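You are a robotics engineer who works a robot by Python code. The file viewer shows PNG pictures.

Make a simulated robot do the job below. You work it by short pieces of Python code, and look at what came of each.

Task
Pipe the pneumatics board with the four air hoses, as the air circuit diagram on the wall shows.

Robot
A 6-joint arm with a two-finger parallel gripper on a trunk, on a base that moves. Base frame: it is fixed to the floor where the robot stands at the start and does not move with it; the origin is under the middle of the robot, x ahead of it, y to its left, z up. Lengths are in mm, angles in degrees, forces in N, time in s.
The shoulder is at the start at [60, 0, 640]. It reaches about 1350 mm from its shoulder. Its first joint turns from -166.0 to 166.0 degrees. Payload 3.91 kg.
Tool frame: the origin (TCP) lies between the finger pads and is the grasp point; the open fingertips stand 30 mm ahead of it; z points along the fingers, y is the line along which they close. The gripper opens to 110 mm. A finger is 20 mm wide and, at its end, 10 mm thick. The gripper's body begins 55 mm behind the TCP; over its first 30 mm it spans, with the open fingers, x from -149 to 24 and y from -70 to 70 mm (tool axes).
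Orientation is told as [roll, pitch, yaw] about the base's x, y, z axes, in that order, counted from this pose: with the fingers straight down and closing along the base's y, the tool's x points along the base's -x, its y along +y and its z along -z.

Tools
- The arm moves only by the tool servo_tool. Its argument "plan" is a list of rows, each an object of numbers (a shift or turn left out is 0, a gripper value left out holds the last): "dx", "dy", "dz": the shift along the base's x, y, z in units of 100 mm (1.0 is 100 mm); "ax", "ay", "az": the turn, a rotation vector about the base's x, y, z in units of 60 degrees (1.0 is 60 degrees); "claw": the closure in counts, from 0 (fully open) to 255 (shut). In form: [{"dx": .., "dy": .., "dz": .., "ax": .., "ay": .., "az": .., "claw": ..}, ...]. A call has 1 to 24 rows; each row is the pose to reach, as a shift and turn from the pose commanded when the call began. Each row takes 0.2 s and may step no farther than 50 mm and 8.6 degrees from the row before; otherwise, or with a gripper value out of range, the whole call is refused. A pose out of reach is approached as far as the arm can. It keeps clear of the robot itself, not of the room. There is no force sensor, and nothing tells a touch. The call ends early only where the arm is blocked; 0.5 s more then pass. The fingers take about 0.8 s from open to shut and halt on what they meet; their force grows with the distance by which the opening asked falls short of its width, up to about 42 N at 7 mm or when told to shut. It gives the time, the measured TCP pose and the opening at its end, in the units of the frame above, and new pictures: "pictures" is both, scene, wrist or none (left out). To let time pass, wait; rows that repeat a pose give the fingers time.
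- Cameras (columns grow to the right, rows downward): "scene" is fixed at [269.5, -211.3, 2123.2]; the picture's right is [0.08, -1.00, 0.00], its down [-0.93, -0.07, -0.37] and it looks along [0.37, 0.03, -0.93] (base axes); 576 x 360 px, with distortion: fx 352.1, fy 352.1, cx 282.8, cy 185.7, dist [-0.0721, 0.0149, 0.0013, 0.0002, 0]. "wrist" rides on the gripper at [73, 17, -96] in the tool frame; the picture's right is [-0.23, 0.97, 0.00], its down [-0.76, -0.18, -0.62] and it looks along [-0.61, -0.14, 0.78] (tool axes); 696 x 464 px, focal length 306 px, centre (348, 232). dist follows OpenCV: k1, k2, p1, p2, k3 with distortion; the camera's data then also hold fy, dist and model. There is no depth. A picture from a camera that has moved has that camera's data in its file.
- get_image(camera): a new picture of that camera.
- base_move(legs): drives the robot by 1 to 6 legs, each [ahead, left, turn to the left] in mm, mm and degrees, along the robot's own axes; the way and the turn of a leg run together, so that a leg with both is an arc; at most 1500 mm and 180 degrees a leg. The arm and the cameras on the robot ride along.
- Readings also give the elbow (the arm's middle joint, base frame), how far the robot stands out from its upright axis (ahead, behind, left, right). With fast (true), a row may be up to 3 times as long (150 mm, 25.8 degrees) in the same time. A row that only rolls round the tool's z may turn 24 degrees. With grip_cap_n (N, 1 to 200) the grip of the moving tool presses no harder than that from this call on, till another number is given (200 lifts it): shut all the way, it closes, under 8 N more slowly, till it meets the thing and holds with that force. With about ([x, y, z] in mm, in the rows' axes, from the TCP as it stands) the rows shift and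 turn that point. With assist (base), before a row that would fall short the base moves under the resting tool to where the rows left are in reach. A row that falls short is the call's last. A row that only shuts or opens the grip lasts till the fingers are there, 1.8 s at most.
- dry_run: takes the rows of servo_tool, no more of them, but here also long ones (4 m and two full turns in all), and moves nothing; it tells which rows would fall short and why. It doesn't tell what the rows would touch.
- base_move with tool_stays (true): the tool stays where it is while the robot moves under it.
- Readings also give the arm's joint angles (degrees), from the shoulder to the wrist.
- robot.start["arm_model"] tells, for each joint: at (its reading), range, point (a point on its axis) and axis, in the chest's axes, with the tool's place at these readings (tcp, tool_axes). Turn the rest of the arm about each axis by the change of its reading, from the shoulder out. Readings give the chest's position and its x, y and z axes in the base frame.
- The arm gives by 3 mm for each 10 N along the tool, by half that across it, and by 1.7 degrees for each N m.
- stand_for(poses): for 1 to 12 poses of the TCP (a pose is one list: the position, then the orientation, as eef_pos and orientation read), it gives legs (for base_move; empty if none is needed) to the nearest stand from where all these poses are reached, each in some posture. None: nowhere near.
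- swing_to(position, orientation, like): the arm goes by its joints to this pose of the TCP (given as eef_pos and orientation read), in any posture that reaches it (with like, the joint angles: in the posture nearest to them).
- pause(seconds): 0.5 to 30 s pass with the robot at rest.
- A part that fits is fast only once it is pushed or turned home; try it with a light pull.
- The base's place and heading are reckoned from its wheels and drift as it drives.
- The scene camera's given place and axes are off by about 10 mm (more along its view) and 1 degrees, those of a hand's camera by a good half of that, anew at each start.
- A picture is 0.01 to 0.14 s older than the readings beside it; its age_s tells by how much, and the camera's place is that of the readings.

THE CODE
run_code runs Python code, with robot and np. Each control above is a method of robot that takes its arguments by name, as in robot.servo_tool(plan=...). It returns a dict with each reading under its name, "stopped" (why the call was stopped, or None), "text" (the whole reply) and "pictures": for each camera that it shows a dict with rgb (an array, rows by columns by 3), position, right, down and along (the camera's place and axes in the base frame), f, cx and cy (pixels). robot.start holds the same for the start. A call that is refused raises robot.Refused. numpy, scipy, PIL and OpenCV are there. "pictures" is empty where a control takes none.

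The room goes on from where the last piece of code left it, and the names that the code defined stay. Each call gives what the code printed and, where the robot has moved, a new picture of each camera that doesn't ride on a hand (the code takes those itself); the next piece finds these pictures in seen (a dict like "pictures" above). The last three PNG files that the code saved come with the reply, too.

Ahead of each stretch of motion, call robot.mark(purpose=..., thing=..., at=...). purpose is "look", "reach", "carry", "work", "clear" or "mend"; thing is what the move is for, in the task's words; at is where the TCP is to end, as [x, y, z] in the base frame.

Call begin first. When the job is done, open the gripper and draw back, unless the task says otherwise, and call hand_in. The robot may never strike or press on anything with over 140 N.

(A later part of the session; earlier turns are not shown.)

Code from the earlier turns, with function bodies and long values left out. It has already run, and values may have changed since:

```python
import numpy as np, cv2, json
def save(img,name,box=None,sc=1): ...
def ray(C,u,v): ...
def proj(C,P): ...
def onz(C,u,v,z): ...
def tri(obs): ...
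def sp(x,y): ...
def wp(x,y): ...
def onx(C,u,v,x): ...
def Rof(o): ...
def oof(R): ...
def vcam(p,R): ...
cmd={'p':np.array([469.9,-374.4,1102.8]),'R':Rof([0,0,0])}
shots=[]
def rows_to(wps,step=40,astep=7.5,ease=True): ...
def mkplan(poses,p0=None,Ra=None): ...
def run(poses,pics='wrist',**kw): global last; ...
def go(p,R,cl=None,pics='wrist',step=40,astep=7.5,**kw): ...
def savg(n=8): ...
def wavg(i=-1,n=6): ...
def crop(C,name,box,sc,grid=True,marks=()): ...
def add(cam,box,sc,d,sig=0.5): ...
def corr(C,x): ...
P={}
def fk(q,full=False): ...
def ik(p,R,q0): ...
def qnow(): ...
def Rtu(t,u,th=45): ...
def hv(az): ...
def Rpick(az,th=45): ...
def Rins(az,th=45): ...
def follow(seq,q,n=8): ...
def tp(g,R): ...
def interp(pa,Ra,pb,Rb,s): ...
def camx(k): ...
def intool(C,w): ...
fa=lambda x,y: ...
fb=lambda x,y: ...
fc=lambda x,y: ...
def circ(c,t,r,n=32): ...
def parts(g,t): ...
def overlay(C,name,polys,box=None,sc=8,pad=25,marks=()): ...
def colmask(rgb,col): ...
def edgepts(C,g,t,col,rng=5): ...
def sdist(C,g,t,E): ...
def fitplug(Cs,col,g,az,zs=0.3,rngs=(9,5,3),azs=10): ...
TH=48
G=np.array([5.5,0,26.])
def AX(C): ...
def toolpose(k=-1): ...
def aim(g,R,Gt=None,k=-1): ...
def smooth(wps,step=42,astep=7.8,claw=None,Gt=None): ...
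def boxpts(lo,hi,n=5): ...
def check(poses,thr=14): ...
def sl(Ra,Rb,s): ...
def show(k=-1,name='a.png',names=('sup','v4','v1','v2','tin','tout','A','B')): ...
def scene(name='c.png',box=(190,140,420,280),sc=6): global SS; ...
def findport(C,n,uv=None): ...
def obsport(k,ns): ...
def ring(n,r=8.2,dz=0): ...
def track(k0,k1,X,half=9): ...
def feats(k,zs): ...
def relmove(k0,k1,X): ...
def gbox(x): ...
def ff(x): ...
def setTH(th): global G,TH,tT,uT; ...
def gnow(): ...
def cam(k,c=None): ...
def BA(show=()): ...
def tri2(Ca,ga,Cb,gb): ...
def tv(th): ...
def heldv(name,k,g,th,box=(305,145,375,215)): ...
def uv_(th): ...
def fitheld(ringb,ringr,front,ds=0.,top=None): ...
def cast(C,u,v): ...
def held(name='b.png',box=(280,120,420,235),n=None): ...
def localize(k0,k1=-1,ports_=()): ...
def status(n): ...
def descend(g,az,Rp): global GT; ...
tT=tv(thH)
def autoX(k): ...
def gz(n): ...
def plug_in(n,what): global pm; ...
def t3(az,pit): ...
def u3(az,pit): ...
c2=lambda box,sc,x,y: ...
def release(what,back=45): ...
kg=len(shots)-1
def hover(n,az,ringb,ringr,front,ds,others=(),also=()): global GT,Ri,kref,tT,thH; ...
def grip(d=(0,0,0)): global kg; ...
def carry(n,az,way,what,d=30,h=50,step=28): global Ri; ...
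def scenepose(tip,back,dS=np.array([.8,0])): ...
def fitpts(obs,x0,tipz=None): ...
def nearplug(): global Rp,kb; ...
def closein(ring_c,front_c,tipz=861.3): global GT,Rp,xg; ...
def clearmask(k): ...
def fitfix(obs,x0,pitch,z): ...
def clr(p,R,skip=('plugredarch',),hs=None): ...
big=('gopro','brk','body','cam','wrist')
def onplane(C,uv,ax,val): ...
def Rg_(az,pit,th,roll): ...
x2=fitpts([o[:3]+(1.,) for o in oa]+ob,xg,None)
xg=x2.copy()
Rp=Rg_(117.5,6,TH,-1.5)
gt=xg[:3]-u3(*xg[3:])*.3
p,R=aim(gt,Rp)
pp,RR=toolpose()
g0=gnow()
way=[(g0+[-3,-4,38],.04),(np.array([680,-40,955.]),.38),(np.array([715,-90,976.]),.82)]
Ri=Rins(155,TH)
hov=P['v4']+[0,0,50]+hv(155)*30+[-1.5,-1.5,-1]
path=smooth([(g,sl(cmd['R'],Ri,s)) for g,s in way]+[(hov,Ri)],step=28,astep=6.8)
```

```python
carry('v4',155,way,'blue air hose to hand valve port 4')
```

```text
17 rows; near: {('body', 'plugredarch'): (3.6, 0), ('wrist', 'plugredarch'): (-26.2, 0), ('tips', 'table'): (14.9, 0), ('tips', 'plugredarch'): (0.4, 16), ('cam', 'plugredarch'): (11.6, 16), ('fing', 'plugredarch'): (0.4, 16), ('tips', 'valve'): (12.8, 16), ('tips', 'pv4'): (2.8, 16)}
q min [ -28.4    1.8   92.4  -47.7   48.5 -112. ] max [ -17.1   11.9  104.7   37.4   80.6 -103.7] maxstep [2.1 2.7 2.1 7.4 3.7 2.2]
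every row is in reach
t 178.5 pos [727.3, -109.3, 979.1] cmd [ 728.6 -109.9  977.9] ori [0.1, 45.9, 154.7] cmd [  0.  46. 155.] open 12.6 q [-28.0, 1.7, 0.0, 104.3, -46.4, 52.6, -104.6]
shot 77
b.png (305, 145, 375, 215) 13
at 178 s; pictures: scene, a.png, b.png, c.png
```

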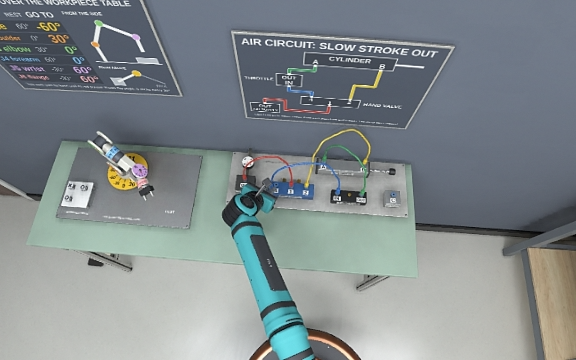

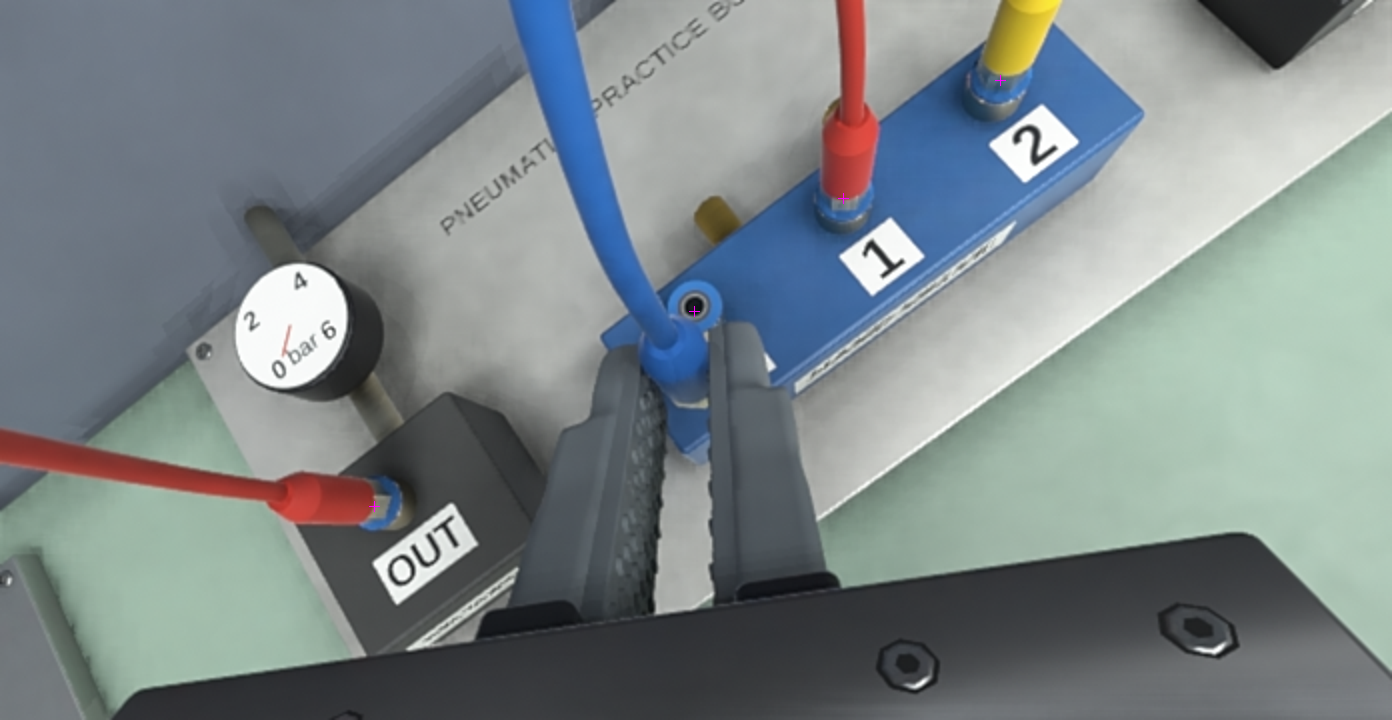

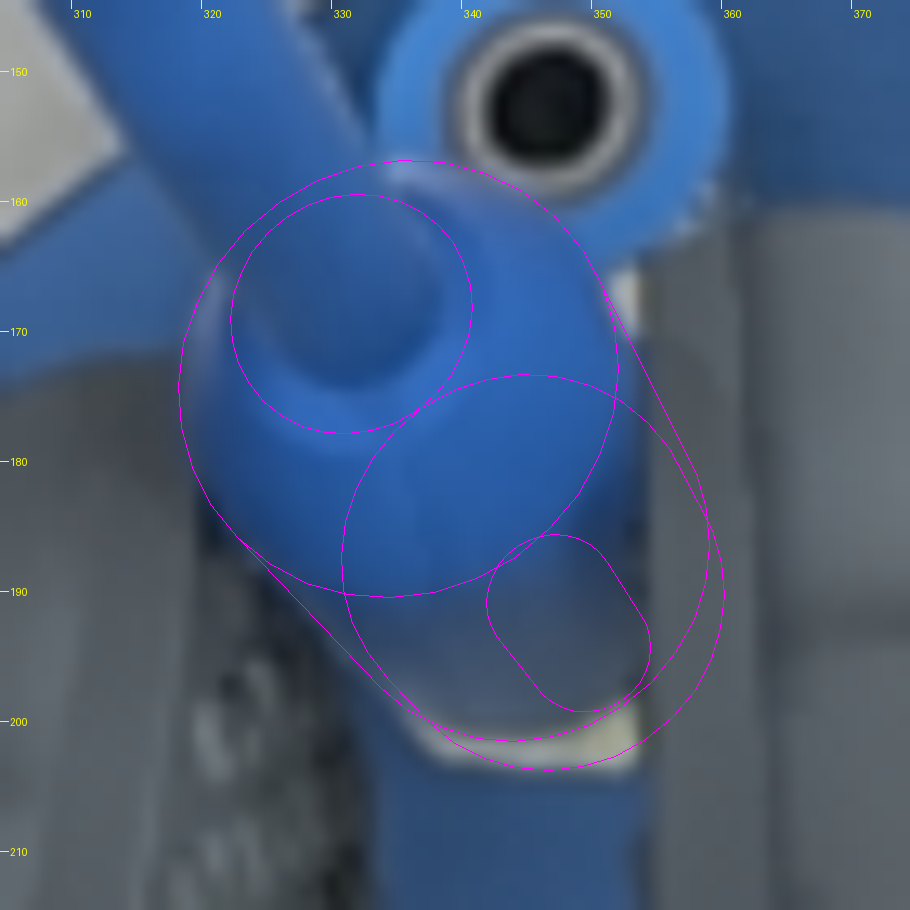

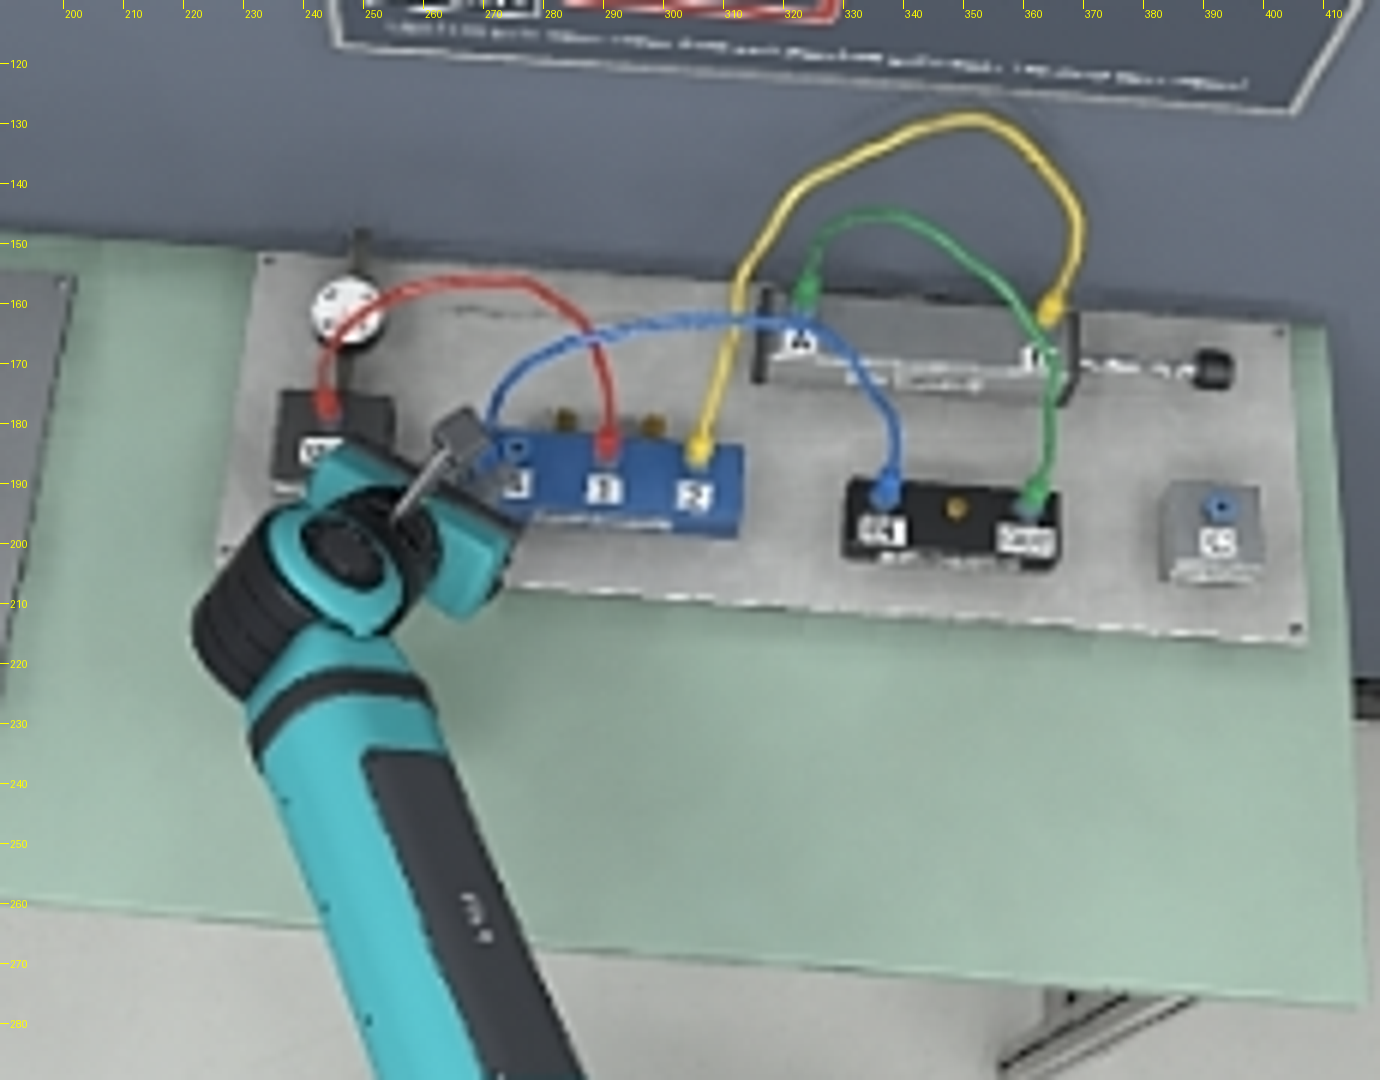

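```python
im=shots[-1]['rgb'].astype(float)
T=cam('T');g=im[...,2]*1.0+im[...,1]*.5
c=g[150:210,312:362];lo,hi=np.percentile(c,8),np.percentile(c,97)
T['rgb']=np.clip((np.stack([g]*3,-1)-lo)/(hi-lo)*255,0,255).astype(np.uint8)
overlay(T,'a.png',[],box=(305,145,375,215),sc=13)
np.set_printoptions(linewidth=220)
print('rows',np.arange(172,184));print(im[172:184,329:333,2].mean(1).round())
print('cols',np.arange(335,347));print(im[167:171,335:347,2].mean(0).round());print(im[167:171,335:347,1].mean(0).round())
print('rows',np.arange(197,206));print(im[197:206,342:346,0].mean(1).round())
```

```text
a.png (305, 145, 375, 215) 13
rows [172 173 174 175 176 177 178 179 180 181 182 183]
[132. 134. 146. 172. 182. 185. 184. 177. 162. 158. 156. 154.]
cols [335 336 337 338 339 340 341 342 343 344 345 346]
[142. 142. 142. 152. 170. 175. 176. 178. 182. 182. 180. 177.]
[ 82.  81.  80.  85.  97.  99.  98.  99. 104. 104. 103. 101.]
rows [197 198 199 200 201 202 203 204 205]
[ 66.  69.  73.  74.  94. 138. 122.  68.  49.]
at 178 s; pictures: a.png
```

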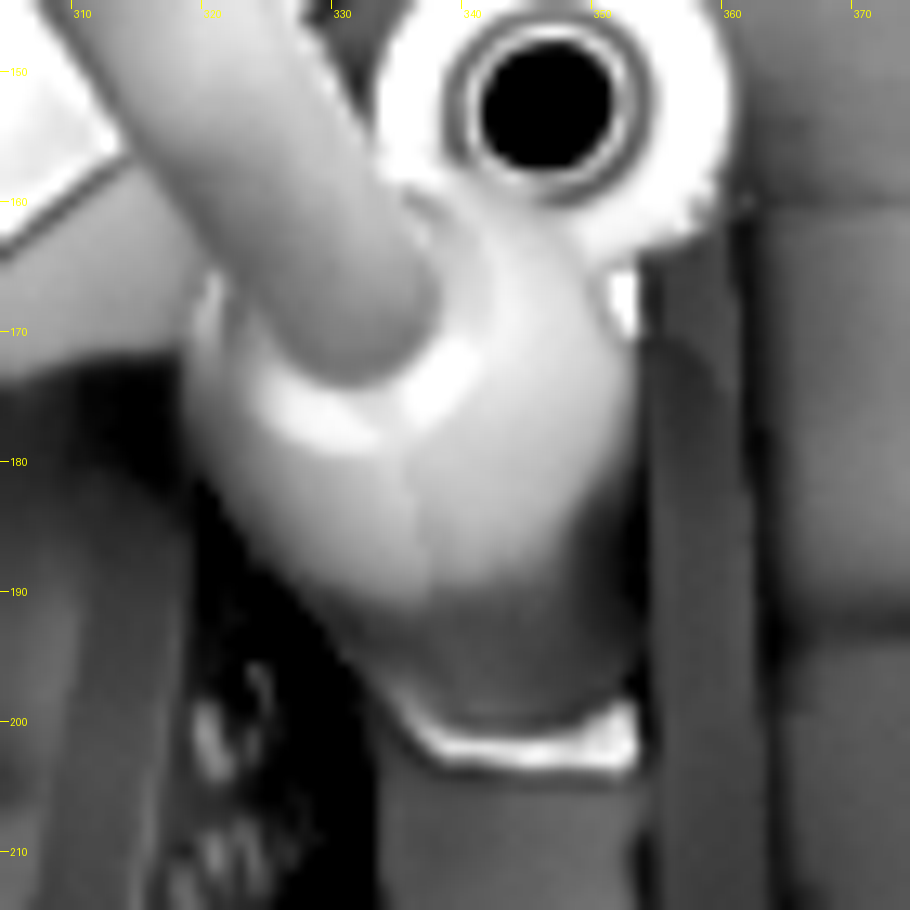

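```python
hover('v4',155,179.3,342.4,201.2,1.5)
```

```text
v4 pred [346.7 155.1] found [346.56, 152.7] dia mm [5.9 6.2]
v4 [ 777.7 -130.6  915.3] +- [0.6 0.5 0.6] [('S', 0.3), (1, 0.4), (2, 0.1), (14, 0.1), (15, 0.1), (58, 0.0), (77, 0.1)]
rms 0.51 W [3.39, 0.3, 6.8, -0.14, -0.44, -0.16] B [1.93, -0.33, 0.13] last [0.06, 0.77, 0.18, -0.09, 0.01, 0.0]
held du,th,dy [-0.24, 45.29, 0.01]
5 rows; near: {('tips', 'plugredarch'): (-9.9, 2), ('fing', 'plugredarch'): (-8.9, 3), ('body', 'plugredarch'): (7.6, 3), ('cam', 'plugredarch'): (9.3, 3), ('tips', 'valve'): (13.6, 4), ('tips', 'pv4'): (3.6, 4)}
q min [ -27.4    2.4  102.9  -46.3   48.7 -106.8] max [ -25.4    4.7  104.3  -45.1   51.7 -105.1] maxstep [0.9 0.8 1.4 1.1 1.2 1.7]
t 179.8 pos [757.6, -122.9, 963.9] cmd [ 757.9 -122.8  963.8] ori [0.0, 45.1, 154.5] cmd [  0.   45.1 155. ] open 12.6 q [-25.6, 4.0, 0.0, 103.1, -45.4, 50.4, -106.3]
shot 78
G rel port: cam [ 0.2  0.5 32.9] eef [ 1.7 -0.5 33.1] cmd [ 0.6 -1.7 33. ] axis [-0.001, 0.002, -1.0]
localize 44 pts, median 0.1 shift [-0.28, 0.38, -0.21, 0.0, 0.1, 0.01]
G rel port: cam [-0.1  0.7 33. ] eef [ 1.7 -0.5 33.1] cmd [ 0.6 -1.7 33. ] axis [-0.002, 0.001, -1.0]
b.png (280, 120, 420, 235) 8
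at 180 s; pictures: scene, b.png, c.png
```

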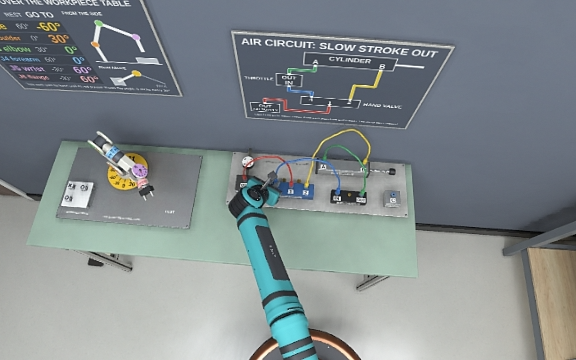

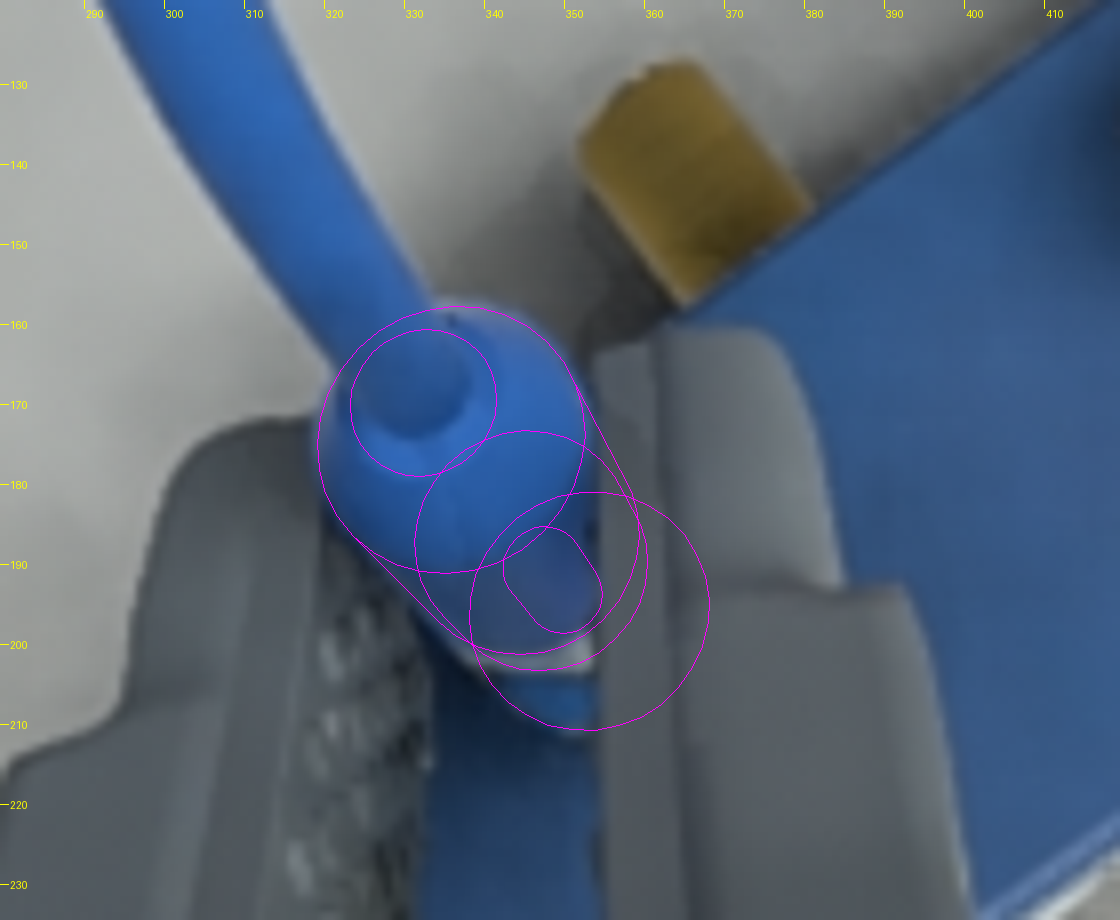

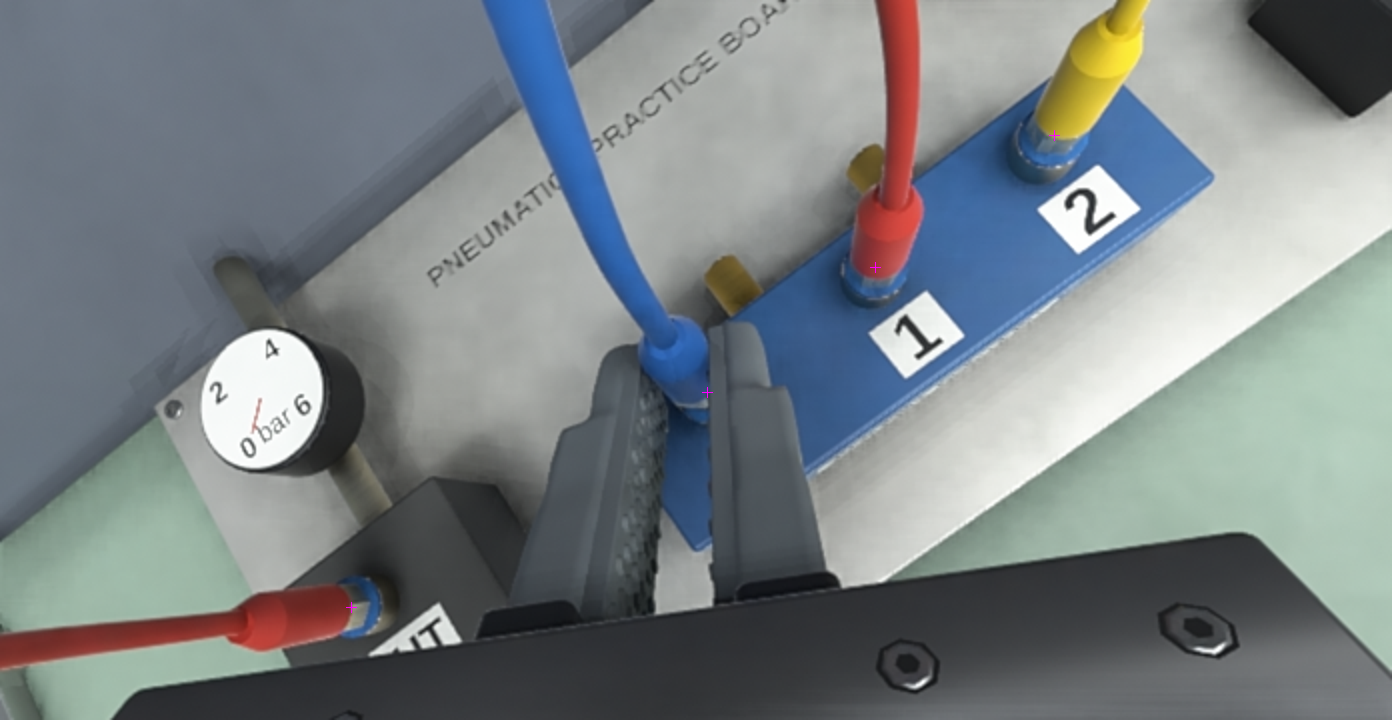

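```python
ok=plug_in('v4','blue plug, push home in hand valve port 4');print(ok);show(name='c.png')
```

```text
t 181.0 pos [757.3, -122.4, 954.6] cmd [ 758.  -123.5  950.3] ori [-0.1, 45.5, 154.6] cmd [  0.   45.1 155. ] open 12.6 q [-25.6, 4.1, 0.0, 104.0, -46.5, 49.4, -105.0]
shot 79
G rel port: cam [ 0.5 -0.4 23.5] eef [ 1.5  0.  23.9] cmd [ 0.7 -2.4 19.5] axis [0.007, -0.002, -1.0]
a.png (280, 120, 420, 235) 8
t 181.9 pos [757.4, -121.8, 948.7] cmd [ 758.  -123.5  940.3] ori [-0.1, 45.8, 154.5] cmd [  0.   45.1 155. ] open 12.6 q [-25.7, 4.4, 0.0, 104.6, -47.4, 49.0, -103.9]
shot 80
G rel port: cam [-0.3 -1.6 16.8] eef [ 1.7  0.5 18.1] cmd [ 0.7 -2.4  9.5] axis [0.01, -0.003, -1.0]
79 80 G moved [-0.12, 0.15, -5.5] rot [0.29, 0.05, 0.11] res 1.78
t 182.2 pos [757.2, -121.8, 948.6] cmd [ 758.  -123.5  938.3] ori [-0.2, 45.9, 154.5] cmd [  0.   45.1 155. ] open 12.6 q [-25.7, 4.4, 0.0, 104.7, -47.8, 48.8, -103.6]
shot 81
80 81 G moved [-0.07, -0.02, -0.75] rot [0.15, -0.17, -0.08] res 0.56
t 182.7 pos [756.9, -121.8, 948.4] cmd [ 758.  -123.5  936.3] ori [-0.3, 46.6, 154.6] cmd [  0.   45.1 155. ] open 12.6 q [-25.7, 4.3, 0.0, 105.0, -48.5, 48.5, -103.0]
shot 82
81 82 G moved [-0.15, 0.07, -0.03] rot [0.38, -0.12, -0.13] res 0.38
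G rel port: cam [ 0.3 -1.3 15.8] eef [ 1.4  0.6 18.2] cmd [ 0.7 -2.4  5.5] axis [0.024, -0.007, -1.0]
b.png (280, 120, 420, 235) 8
home at 16.96219038835818
t 183.6 pos [757.8, -122.0, 949.1] cmd [ 758.  -123.5  950.8] ori [0.1, 44.9, 154.7] cmd [  0.   45.1 155. ] open 12.6 q [-25.5, 4.3, 0.0, 104.3, -46.1, 49.4, -105.1]
shot 83
82 83 G moved [0.41, -0.07, 0.09] rot [-1.17, 0.49, 0.21] res 1.18
G rel port: cam [ 0.2 -1.5 17.6] eef [ 1.9  0.4 18.2] cmd [ 0.7 -2.4 19.9] axis [-0.005, 0.003, -1.0]
True
at 184 s; pictures: scene, a.png, b.png, c.png
```

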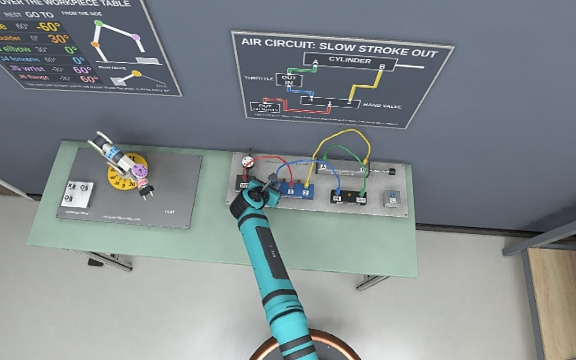

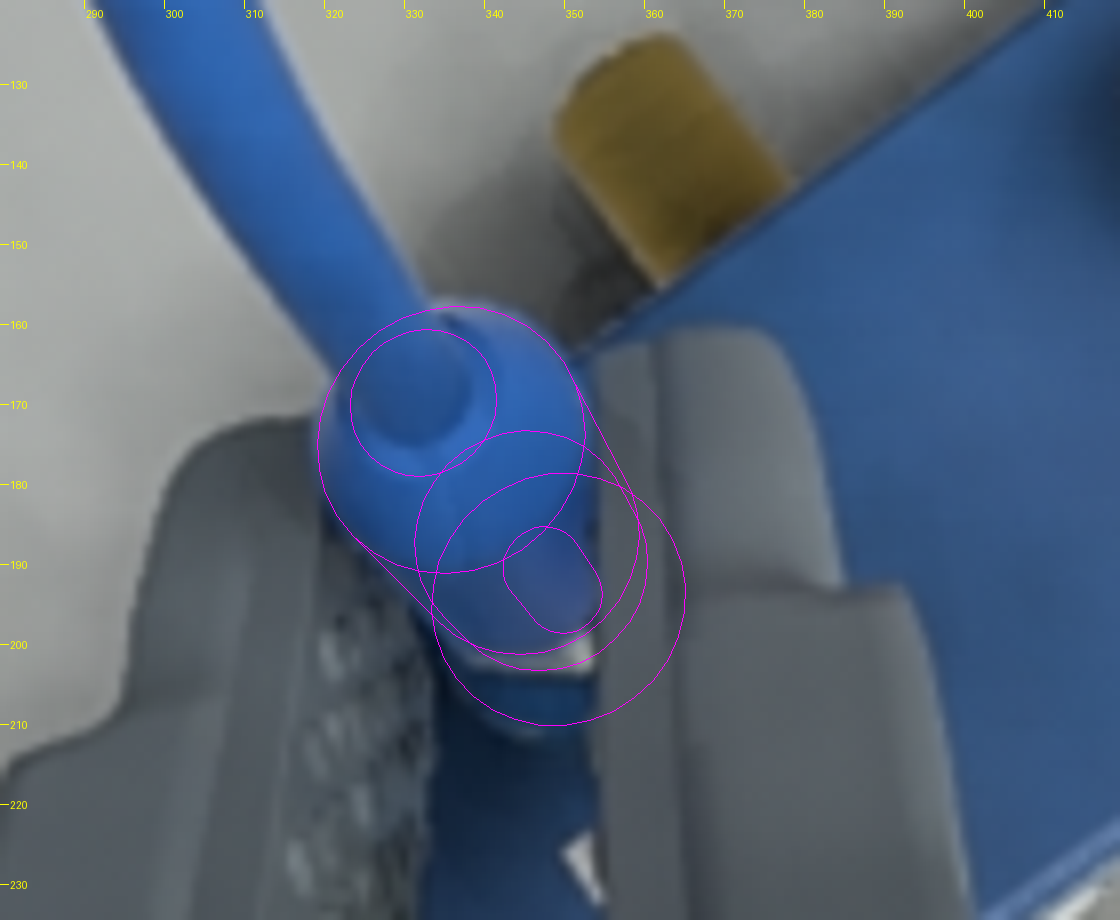

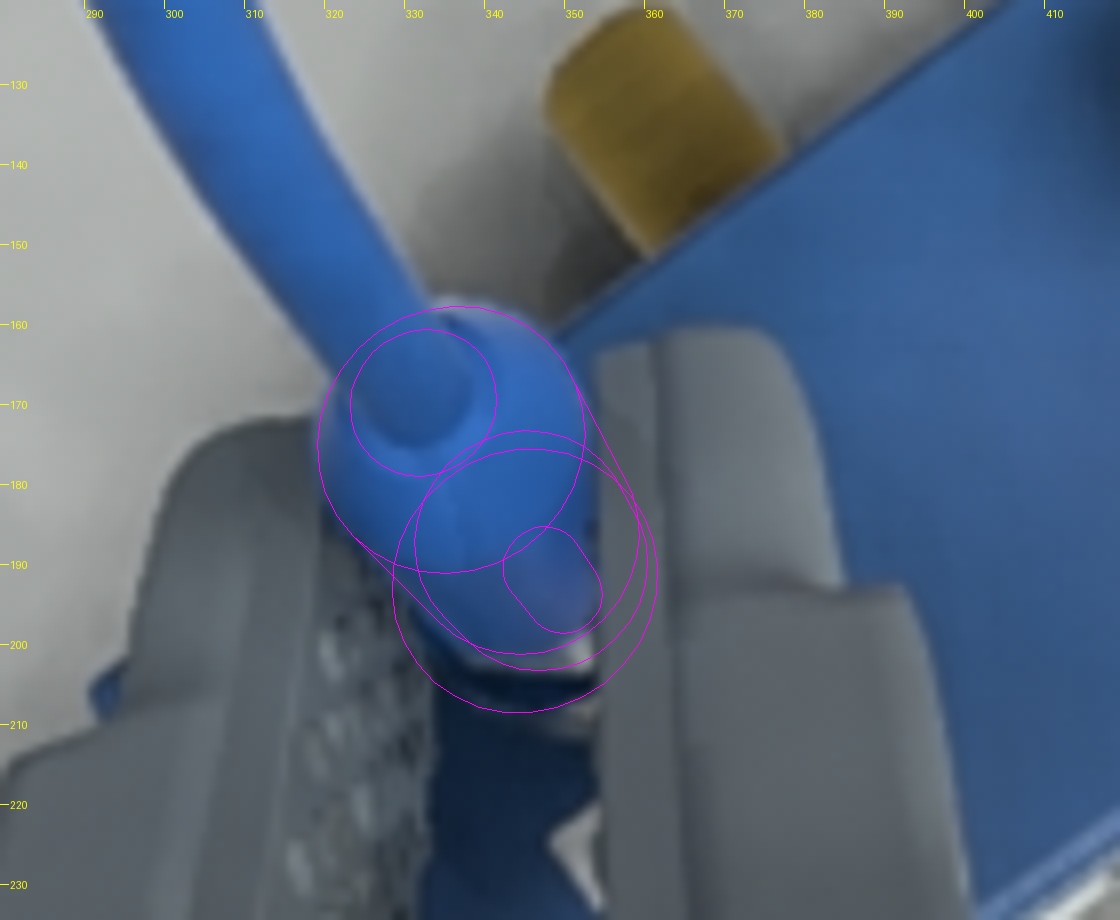

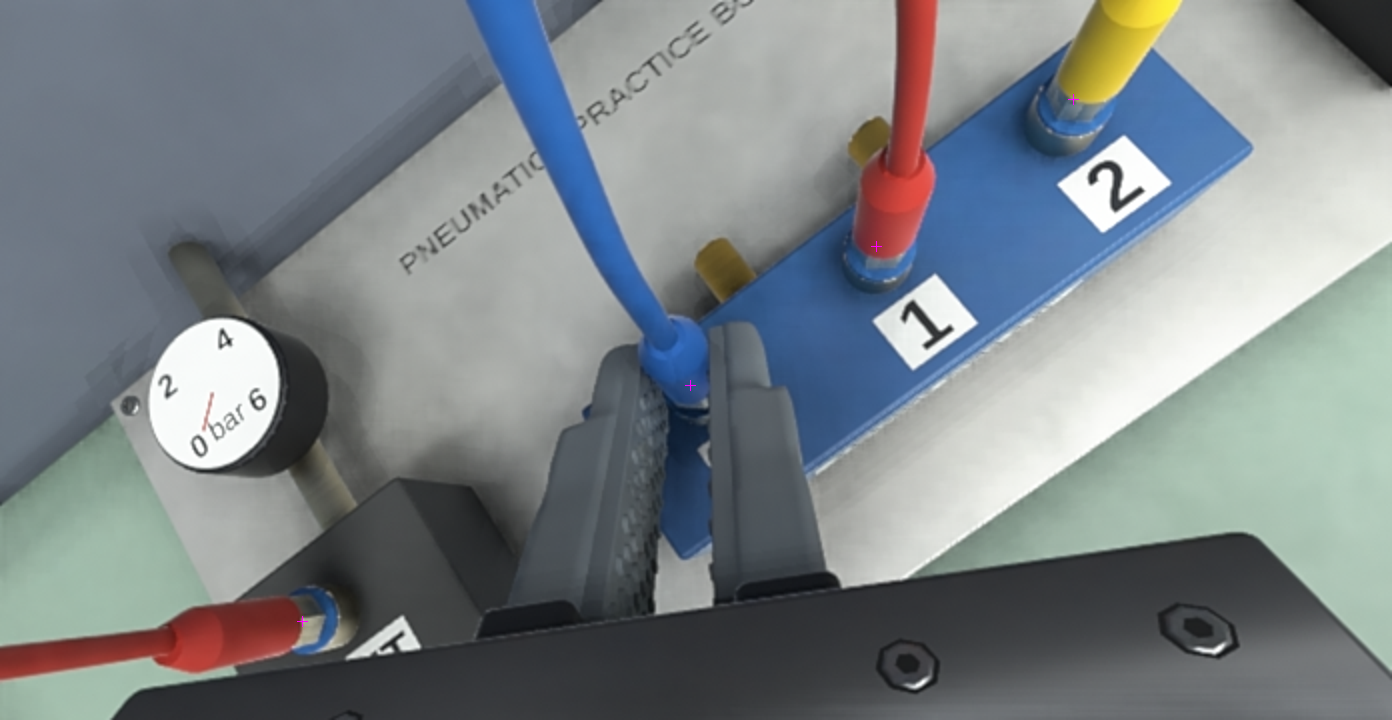

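```python
g1=cmd['home']+cmd['R']@G;R0=cmd['R']
end=g1+hv(160)*170+[0,0,85]
robot.mark(purpose='clear',thing='blue plug in hand valve port 4',at=tp(end,R0).tolist())
run([(cmd['home'],cmd['R'],181)],pics='none')
path=smooth([(g1+hv(155)*45+[0,0,14],R0),(end,R0)],step=36,claw=[(0.55,0)])
check(path);print(robot.dry_run(plan=mkplan(path))['text'])
run(path);wavg();show(name='b.png');scene(box=(190,110,420,290))
```

```text
t 184.5 pos [757.7, -121.7, 948.2] cmd [ 758.  -123.5  947.8] ori [0.2, 44.9, 154.8] cmd [0. 0. 0.] open 31.5 q [-25.5, 4.4, 0.0, 104.3, -46.1, 49.4, -105.2]
7 rows; near: {('fing', 'plugredarch'): (4.8, 0), ('tips', 'plugredarch'): (3.3, 0)}
q min [ -38.7   -6.9  105.   -46.3   49.7 -104.6] max [ -26.4    3.7  107.8  -44.9   63.7 -101.5] maxstep [2.2 2.  1.2 0.4 2.9 1.1]
every row is in reach
t 186.5 pos [596.2, -64.9, 1034.9] cmd [ 598.3  -65.3 1032.8] ori [0.2, 45.1, 154.9] cmd [-0.  0. -0.] open 110.0 q [-39.0, -7.0, 0.0, 107.3, -45.1, 64.5, -101.2]
shot 84
at 186 s; pictures: scene, b.png, c.png
```

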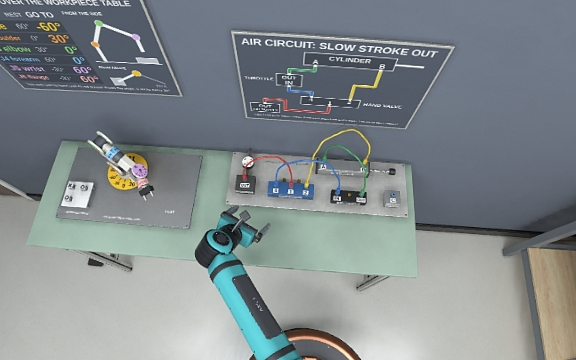

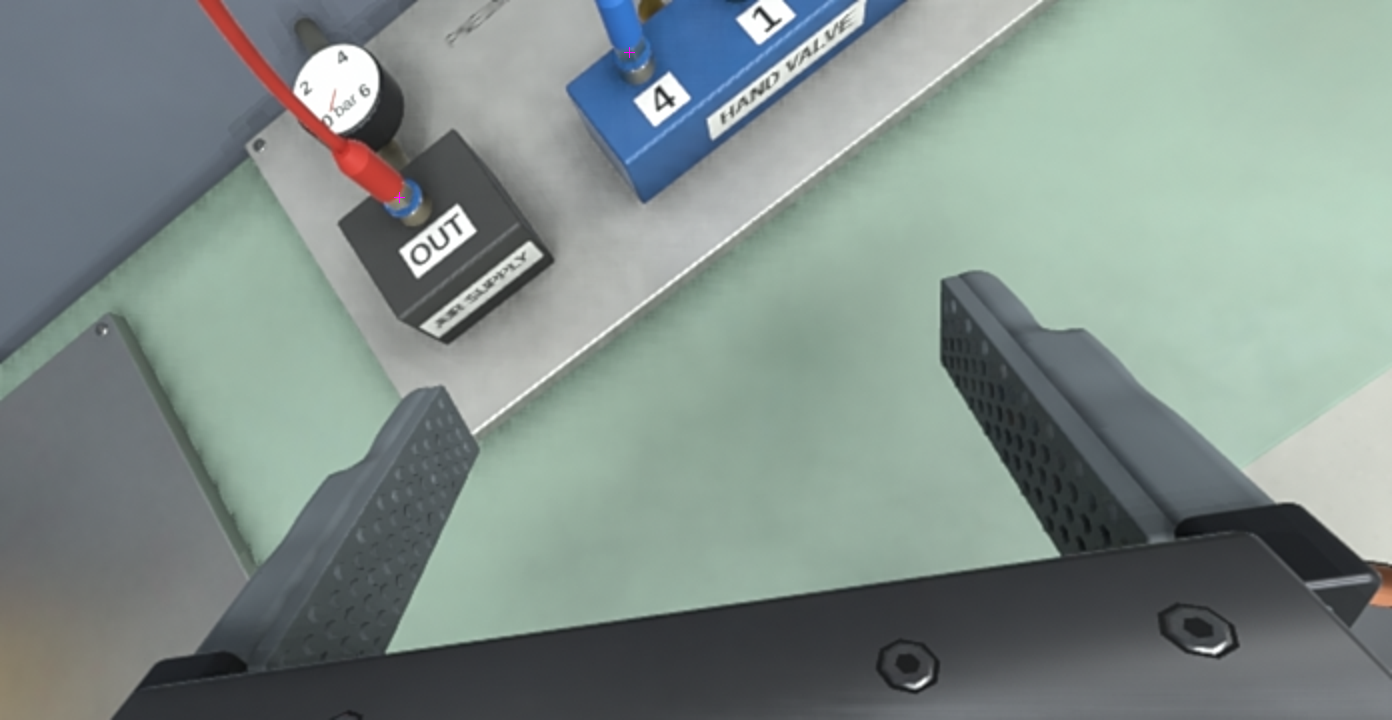

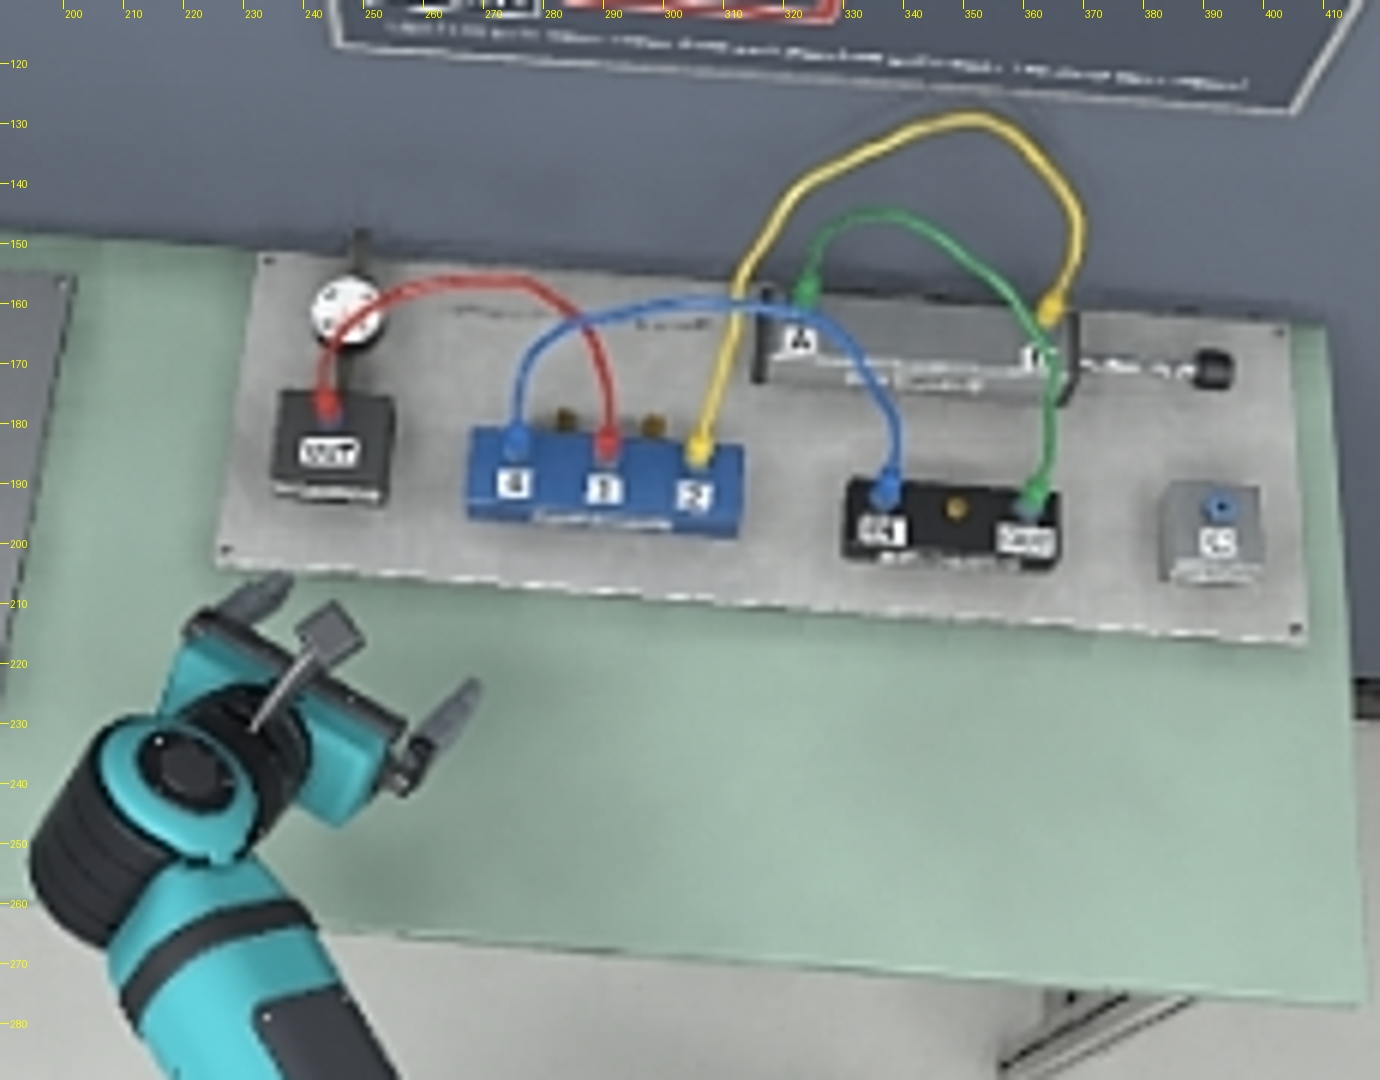

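```python
from PIL import Image
overlay(camx(len(shots)-1),'a.png',[],box=(160,0,345,125),sc=7)
s0=robot.start['pictures']['scene']['rgb'];s1=robot.get_image(camera='scene')['pictures']['scene']['rgb']
Image.fromarray(np.vstack([s0,s1])).resize((1152,1440),Image.LANCZOS).save('b.png')
Image.fromarray(s1[25:220,220:460]).resize((1440,1170),Image.LANCZOS).save('c.png')
```

```text
a.png (160, 0, 345, 125) 7
at 186 s; pictures: a.png, b.png, c.png
```

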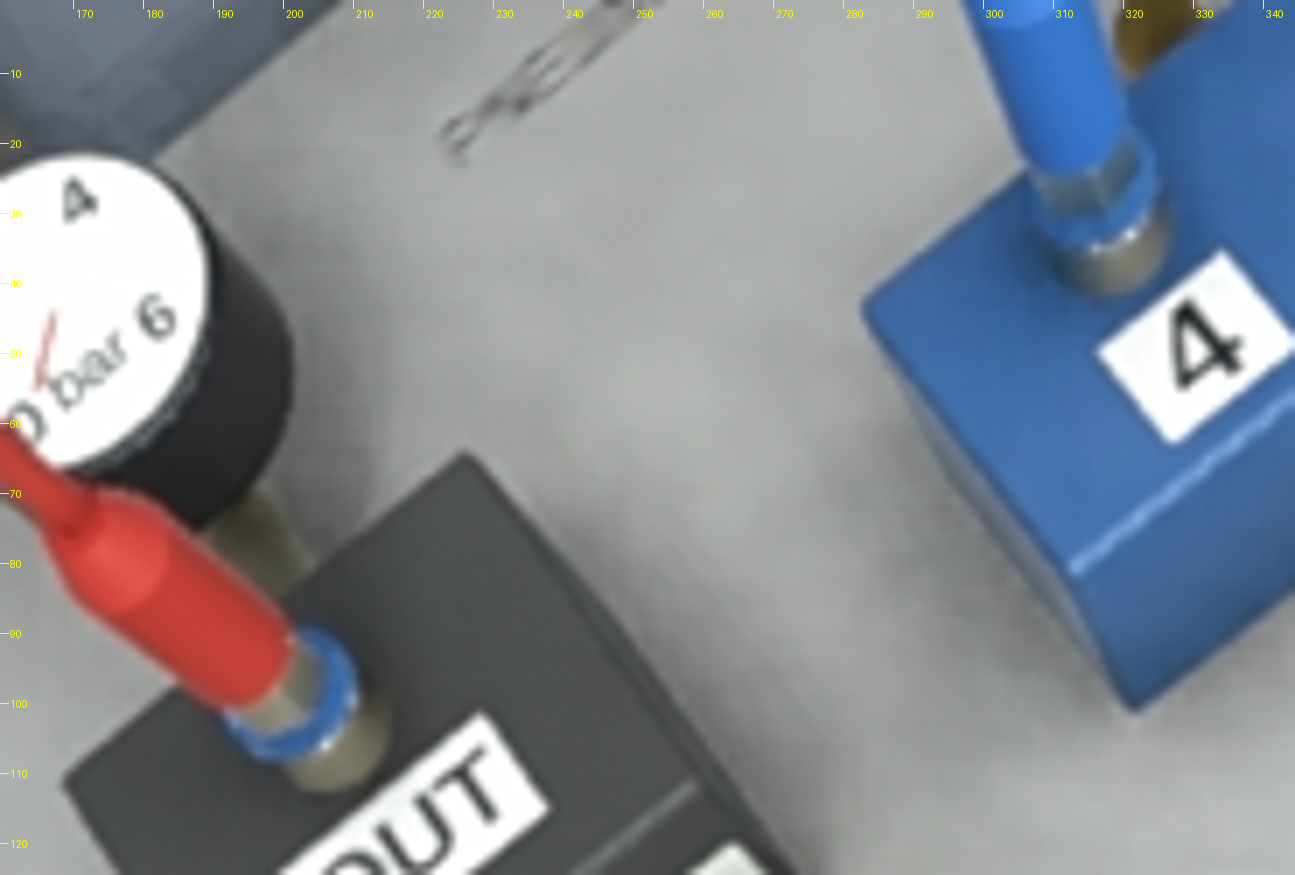

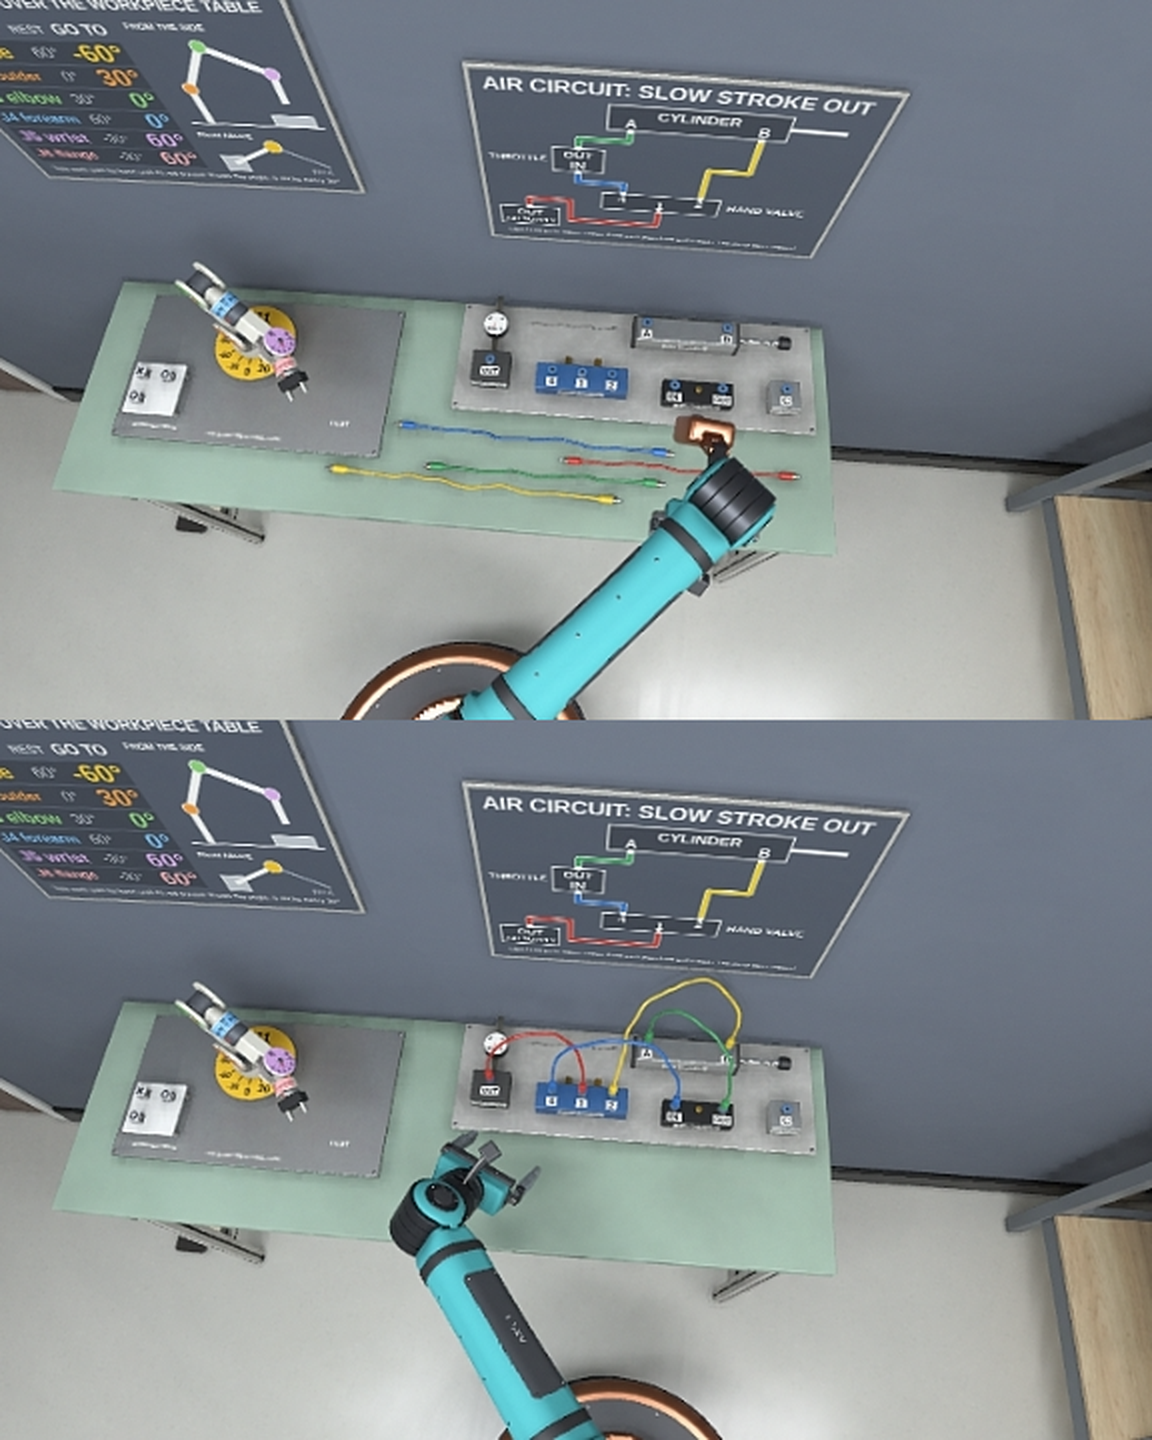

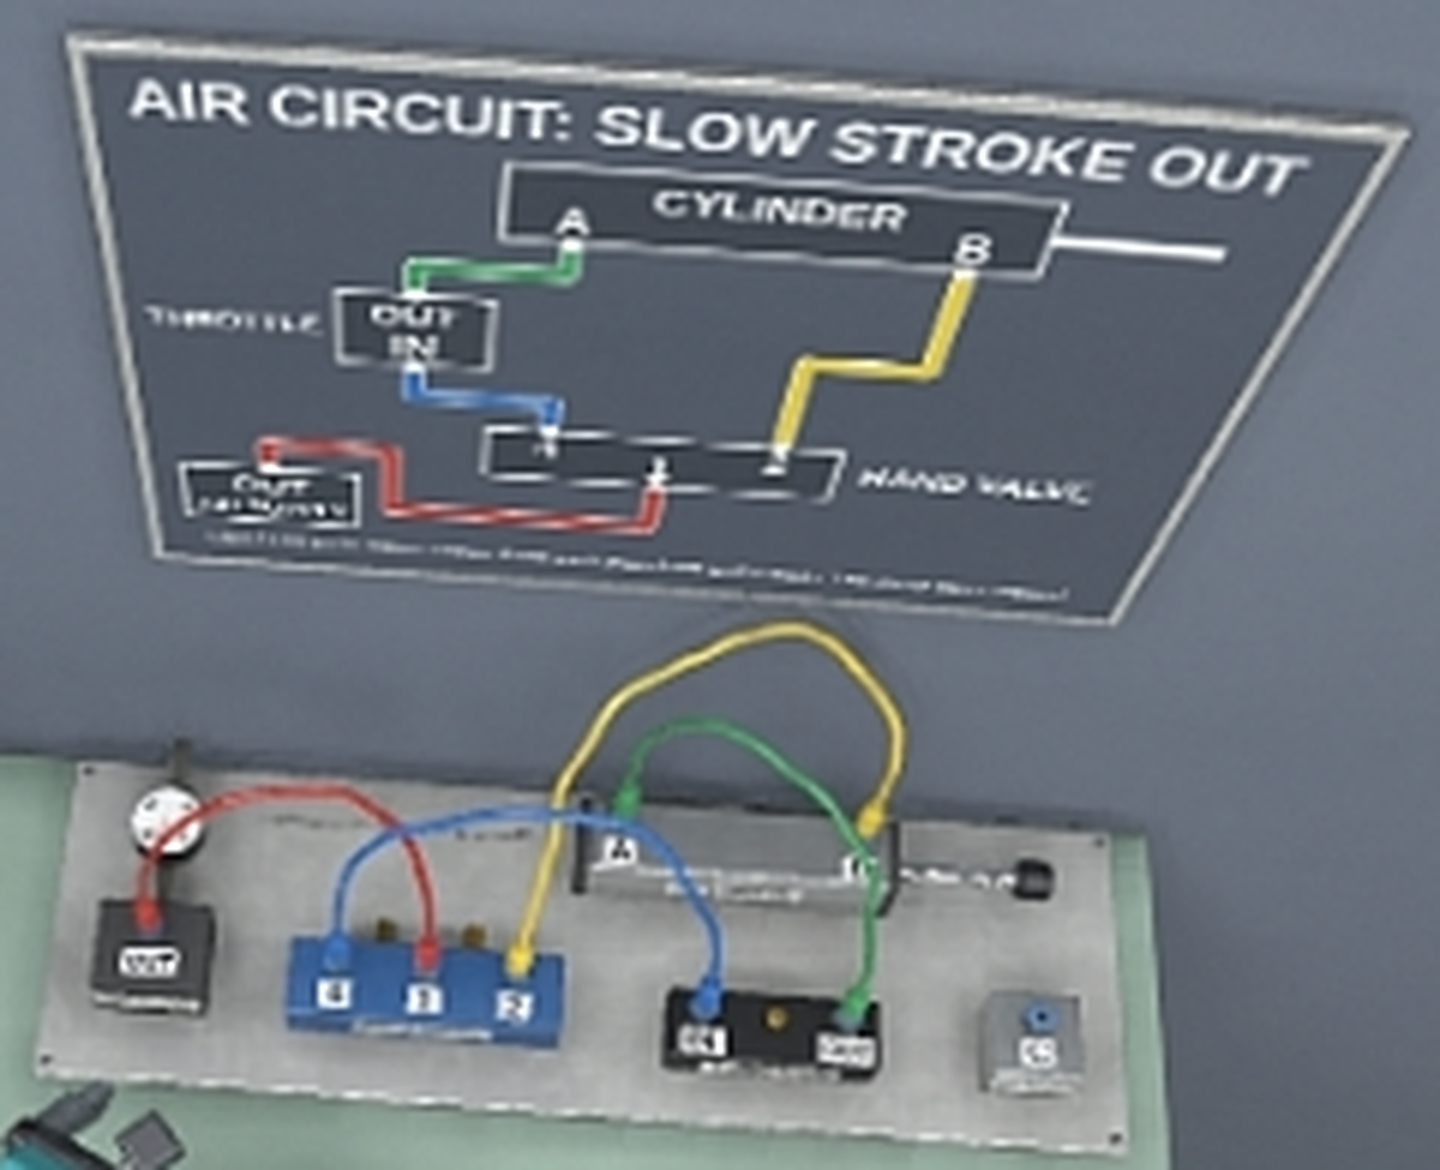

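Request:
hand_in()

```text
Handed in.
```

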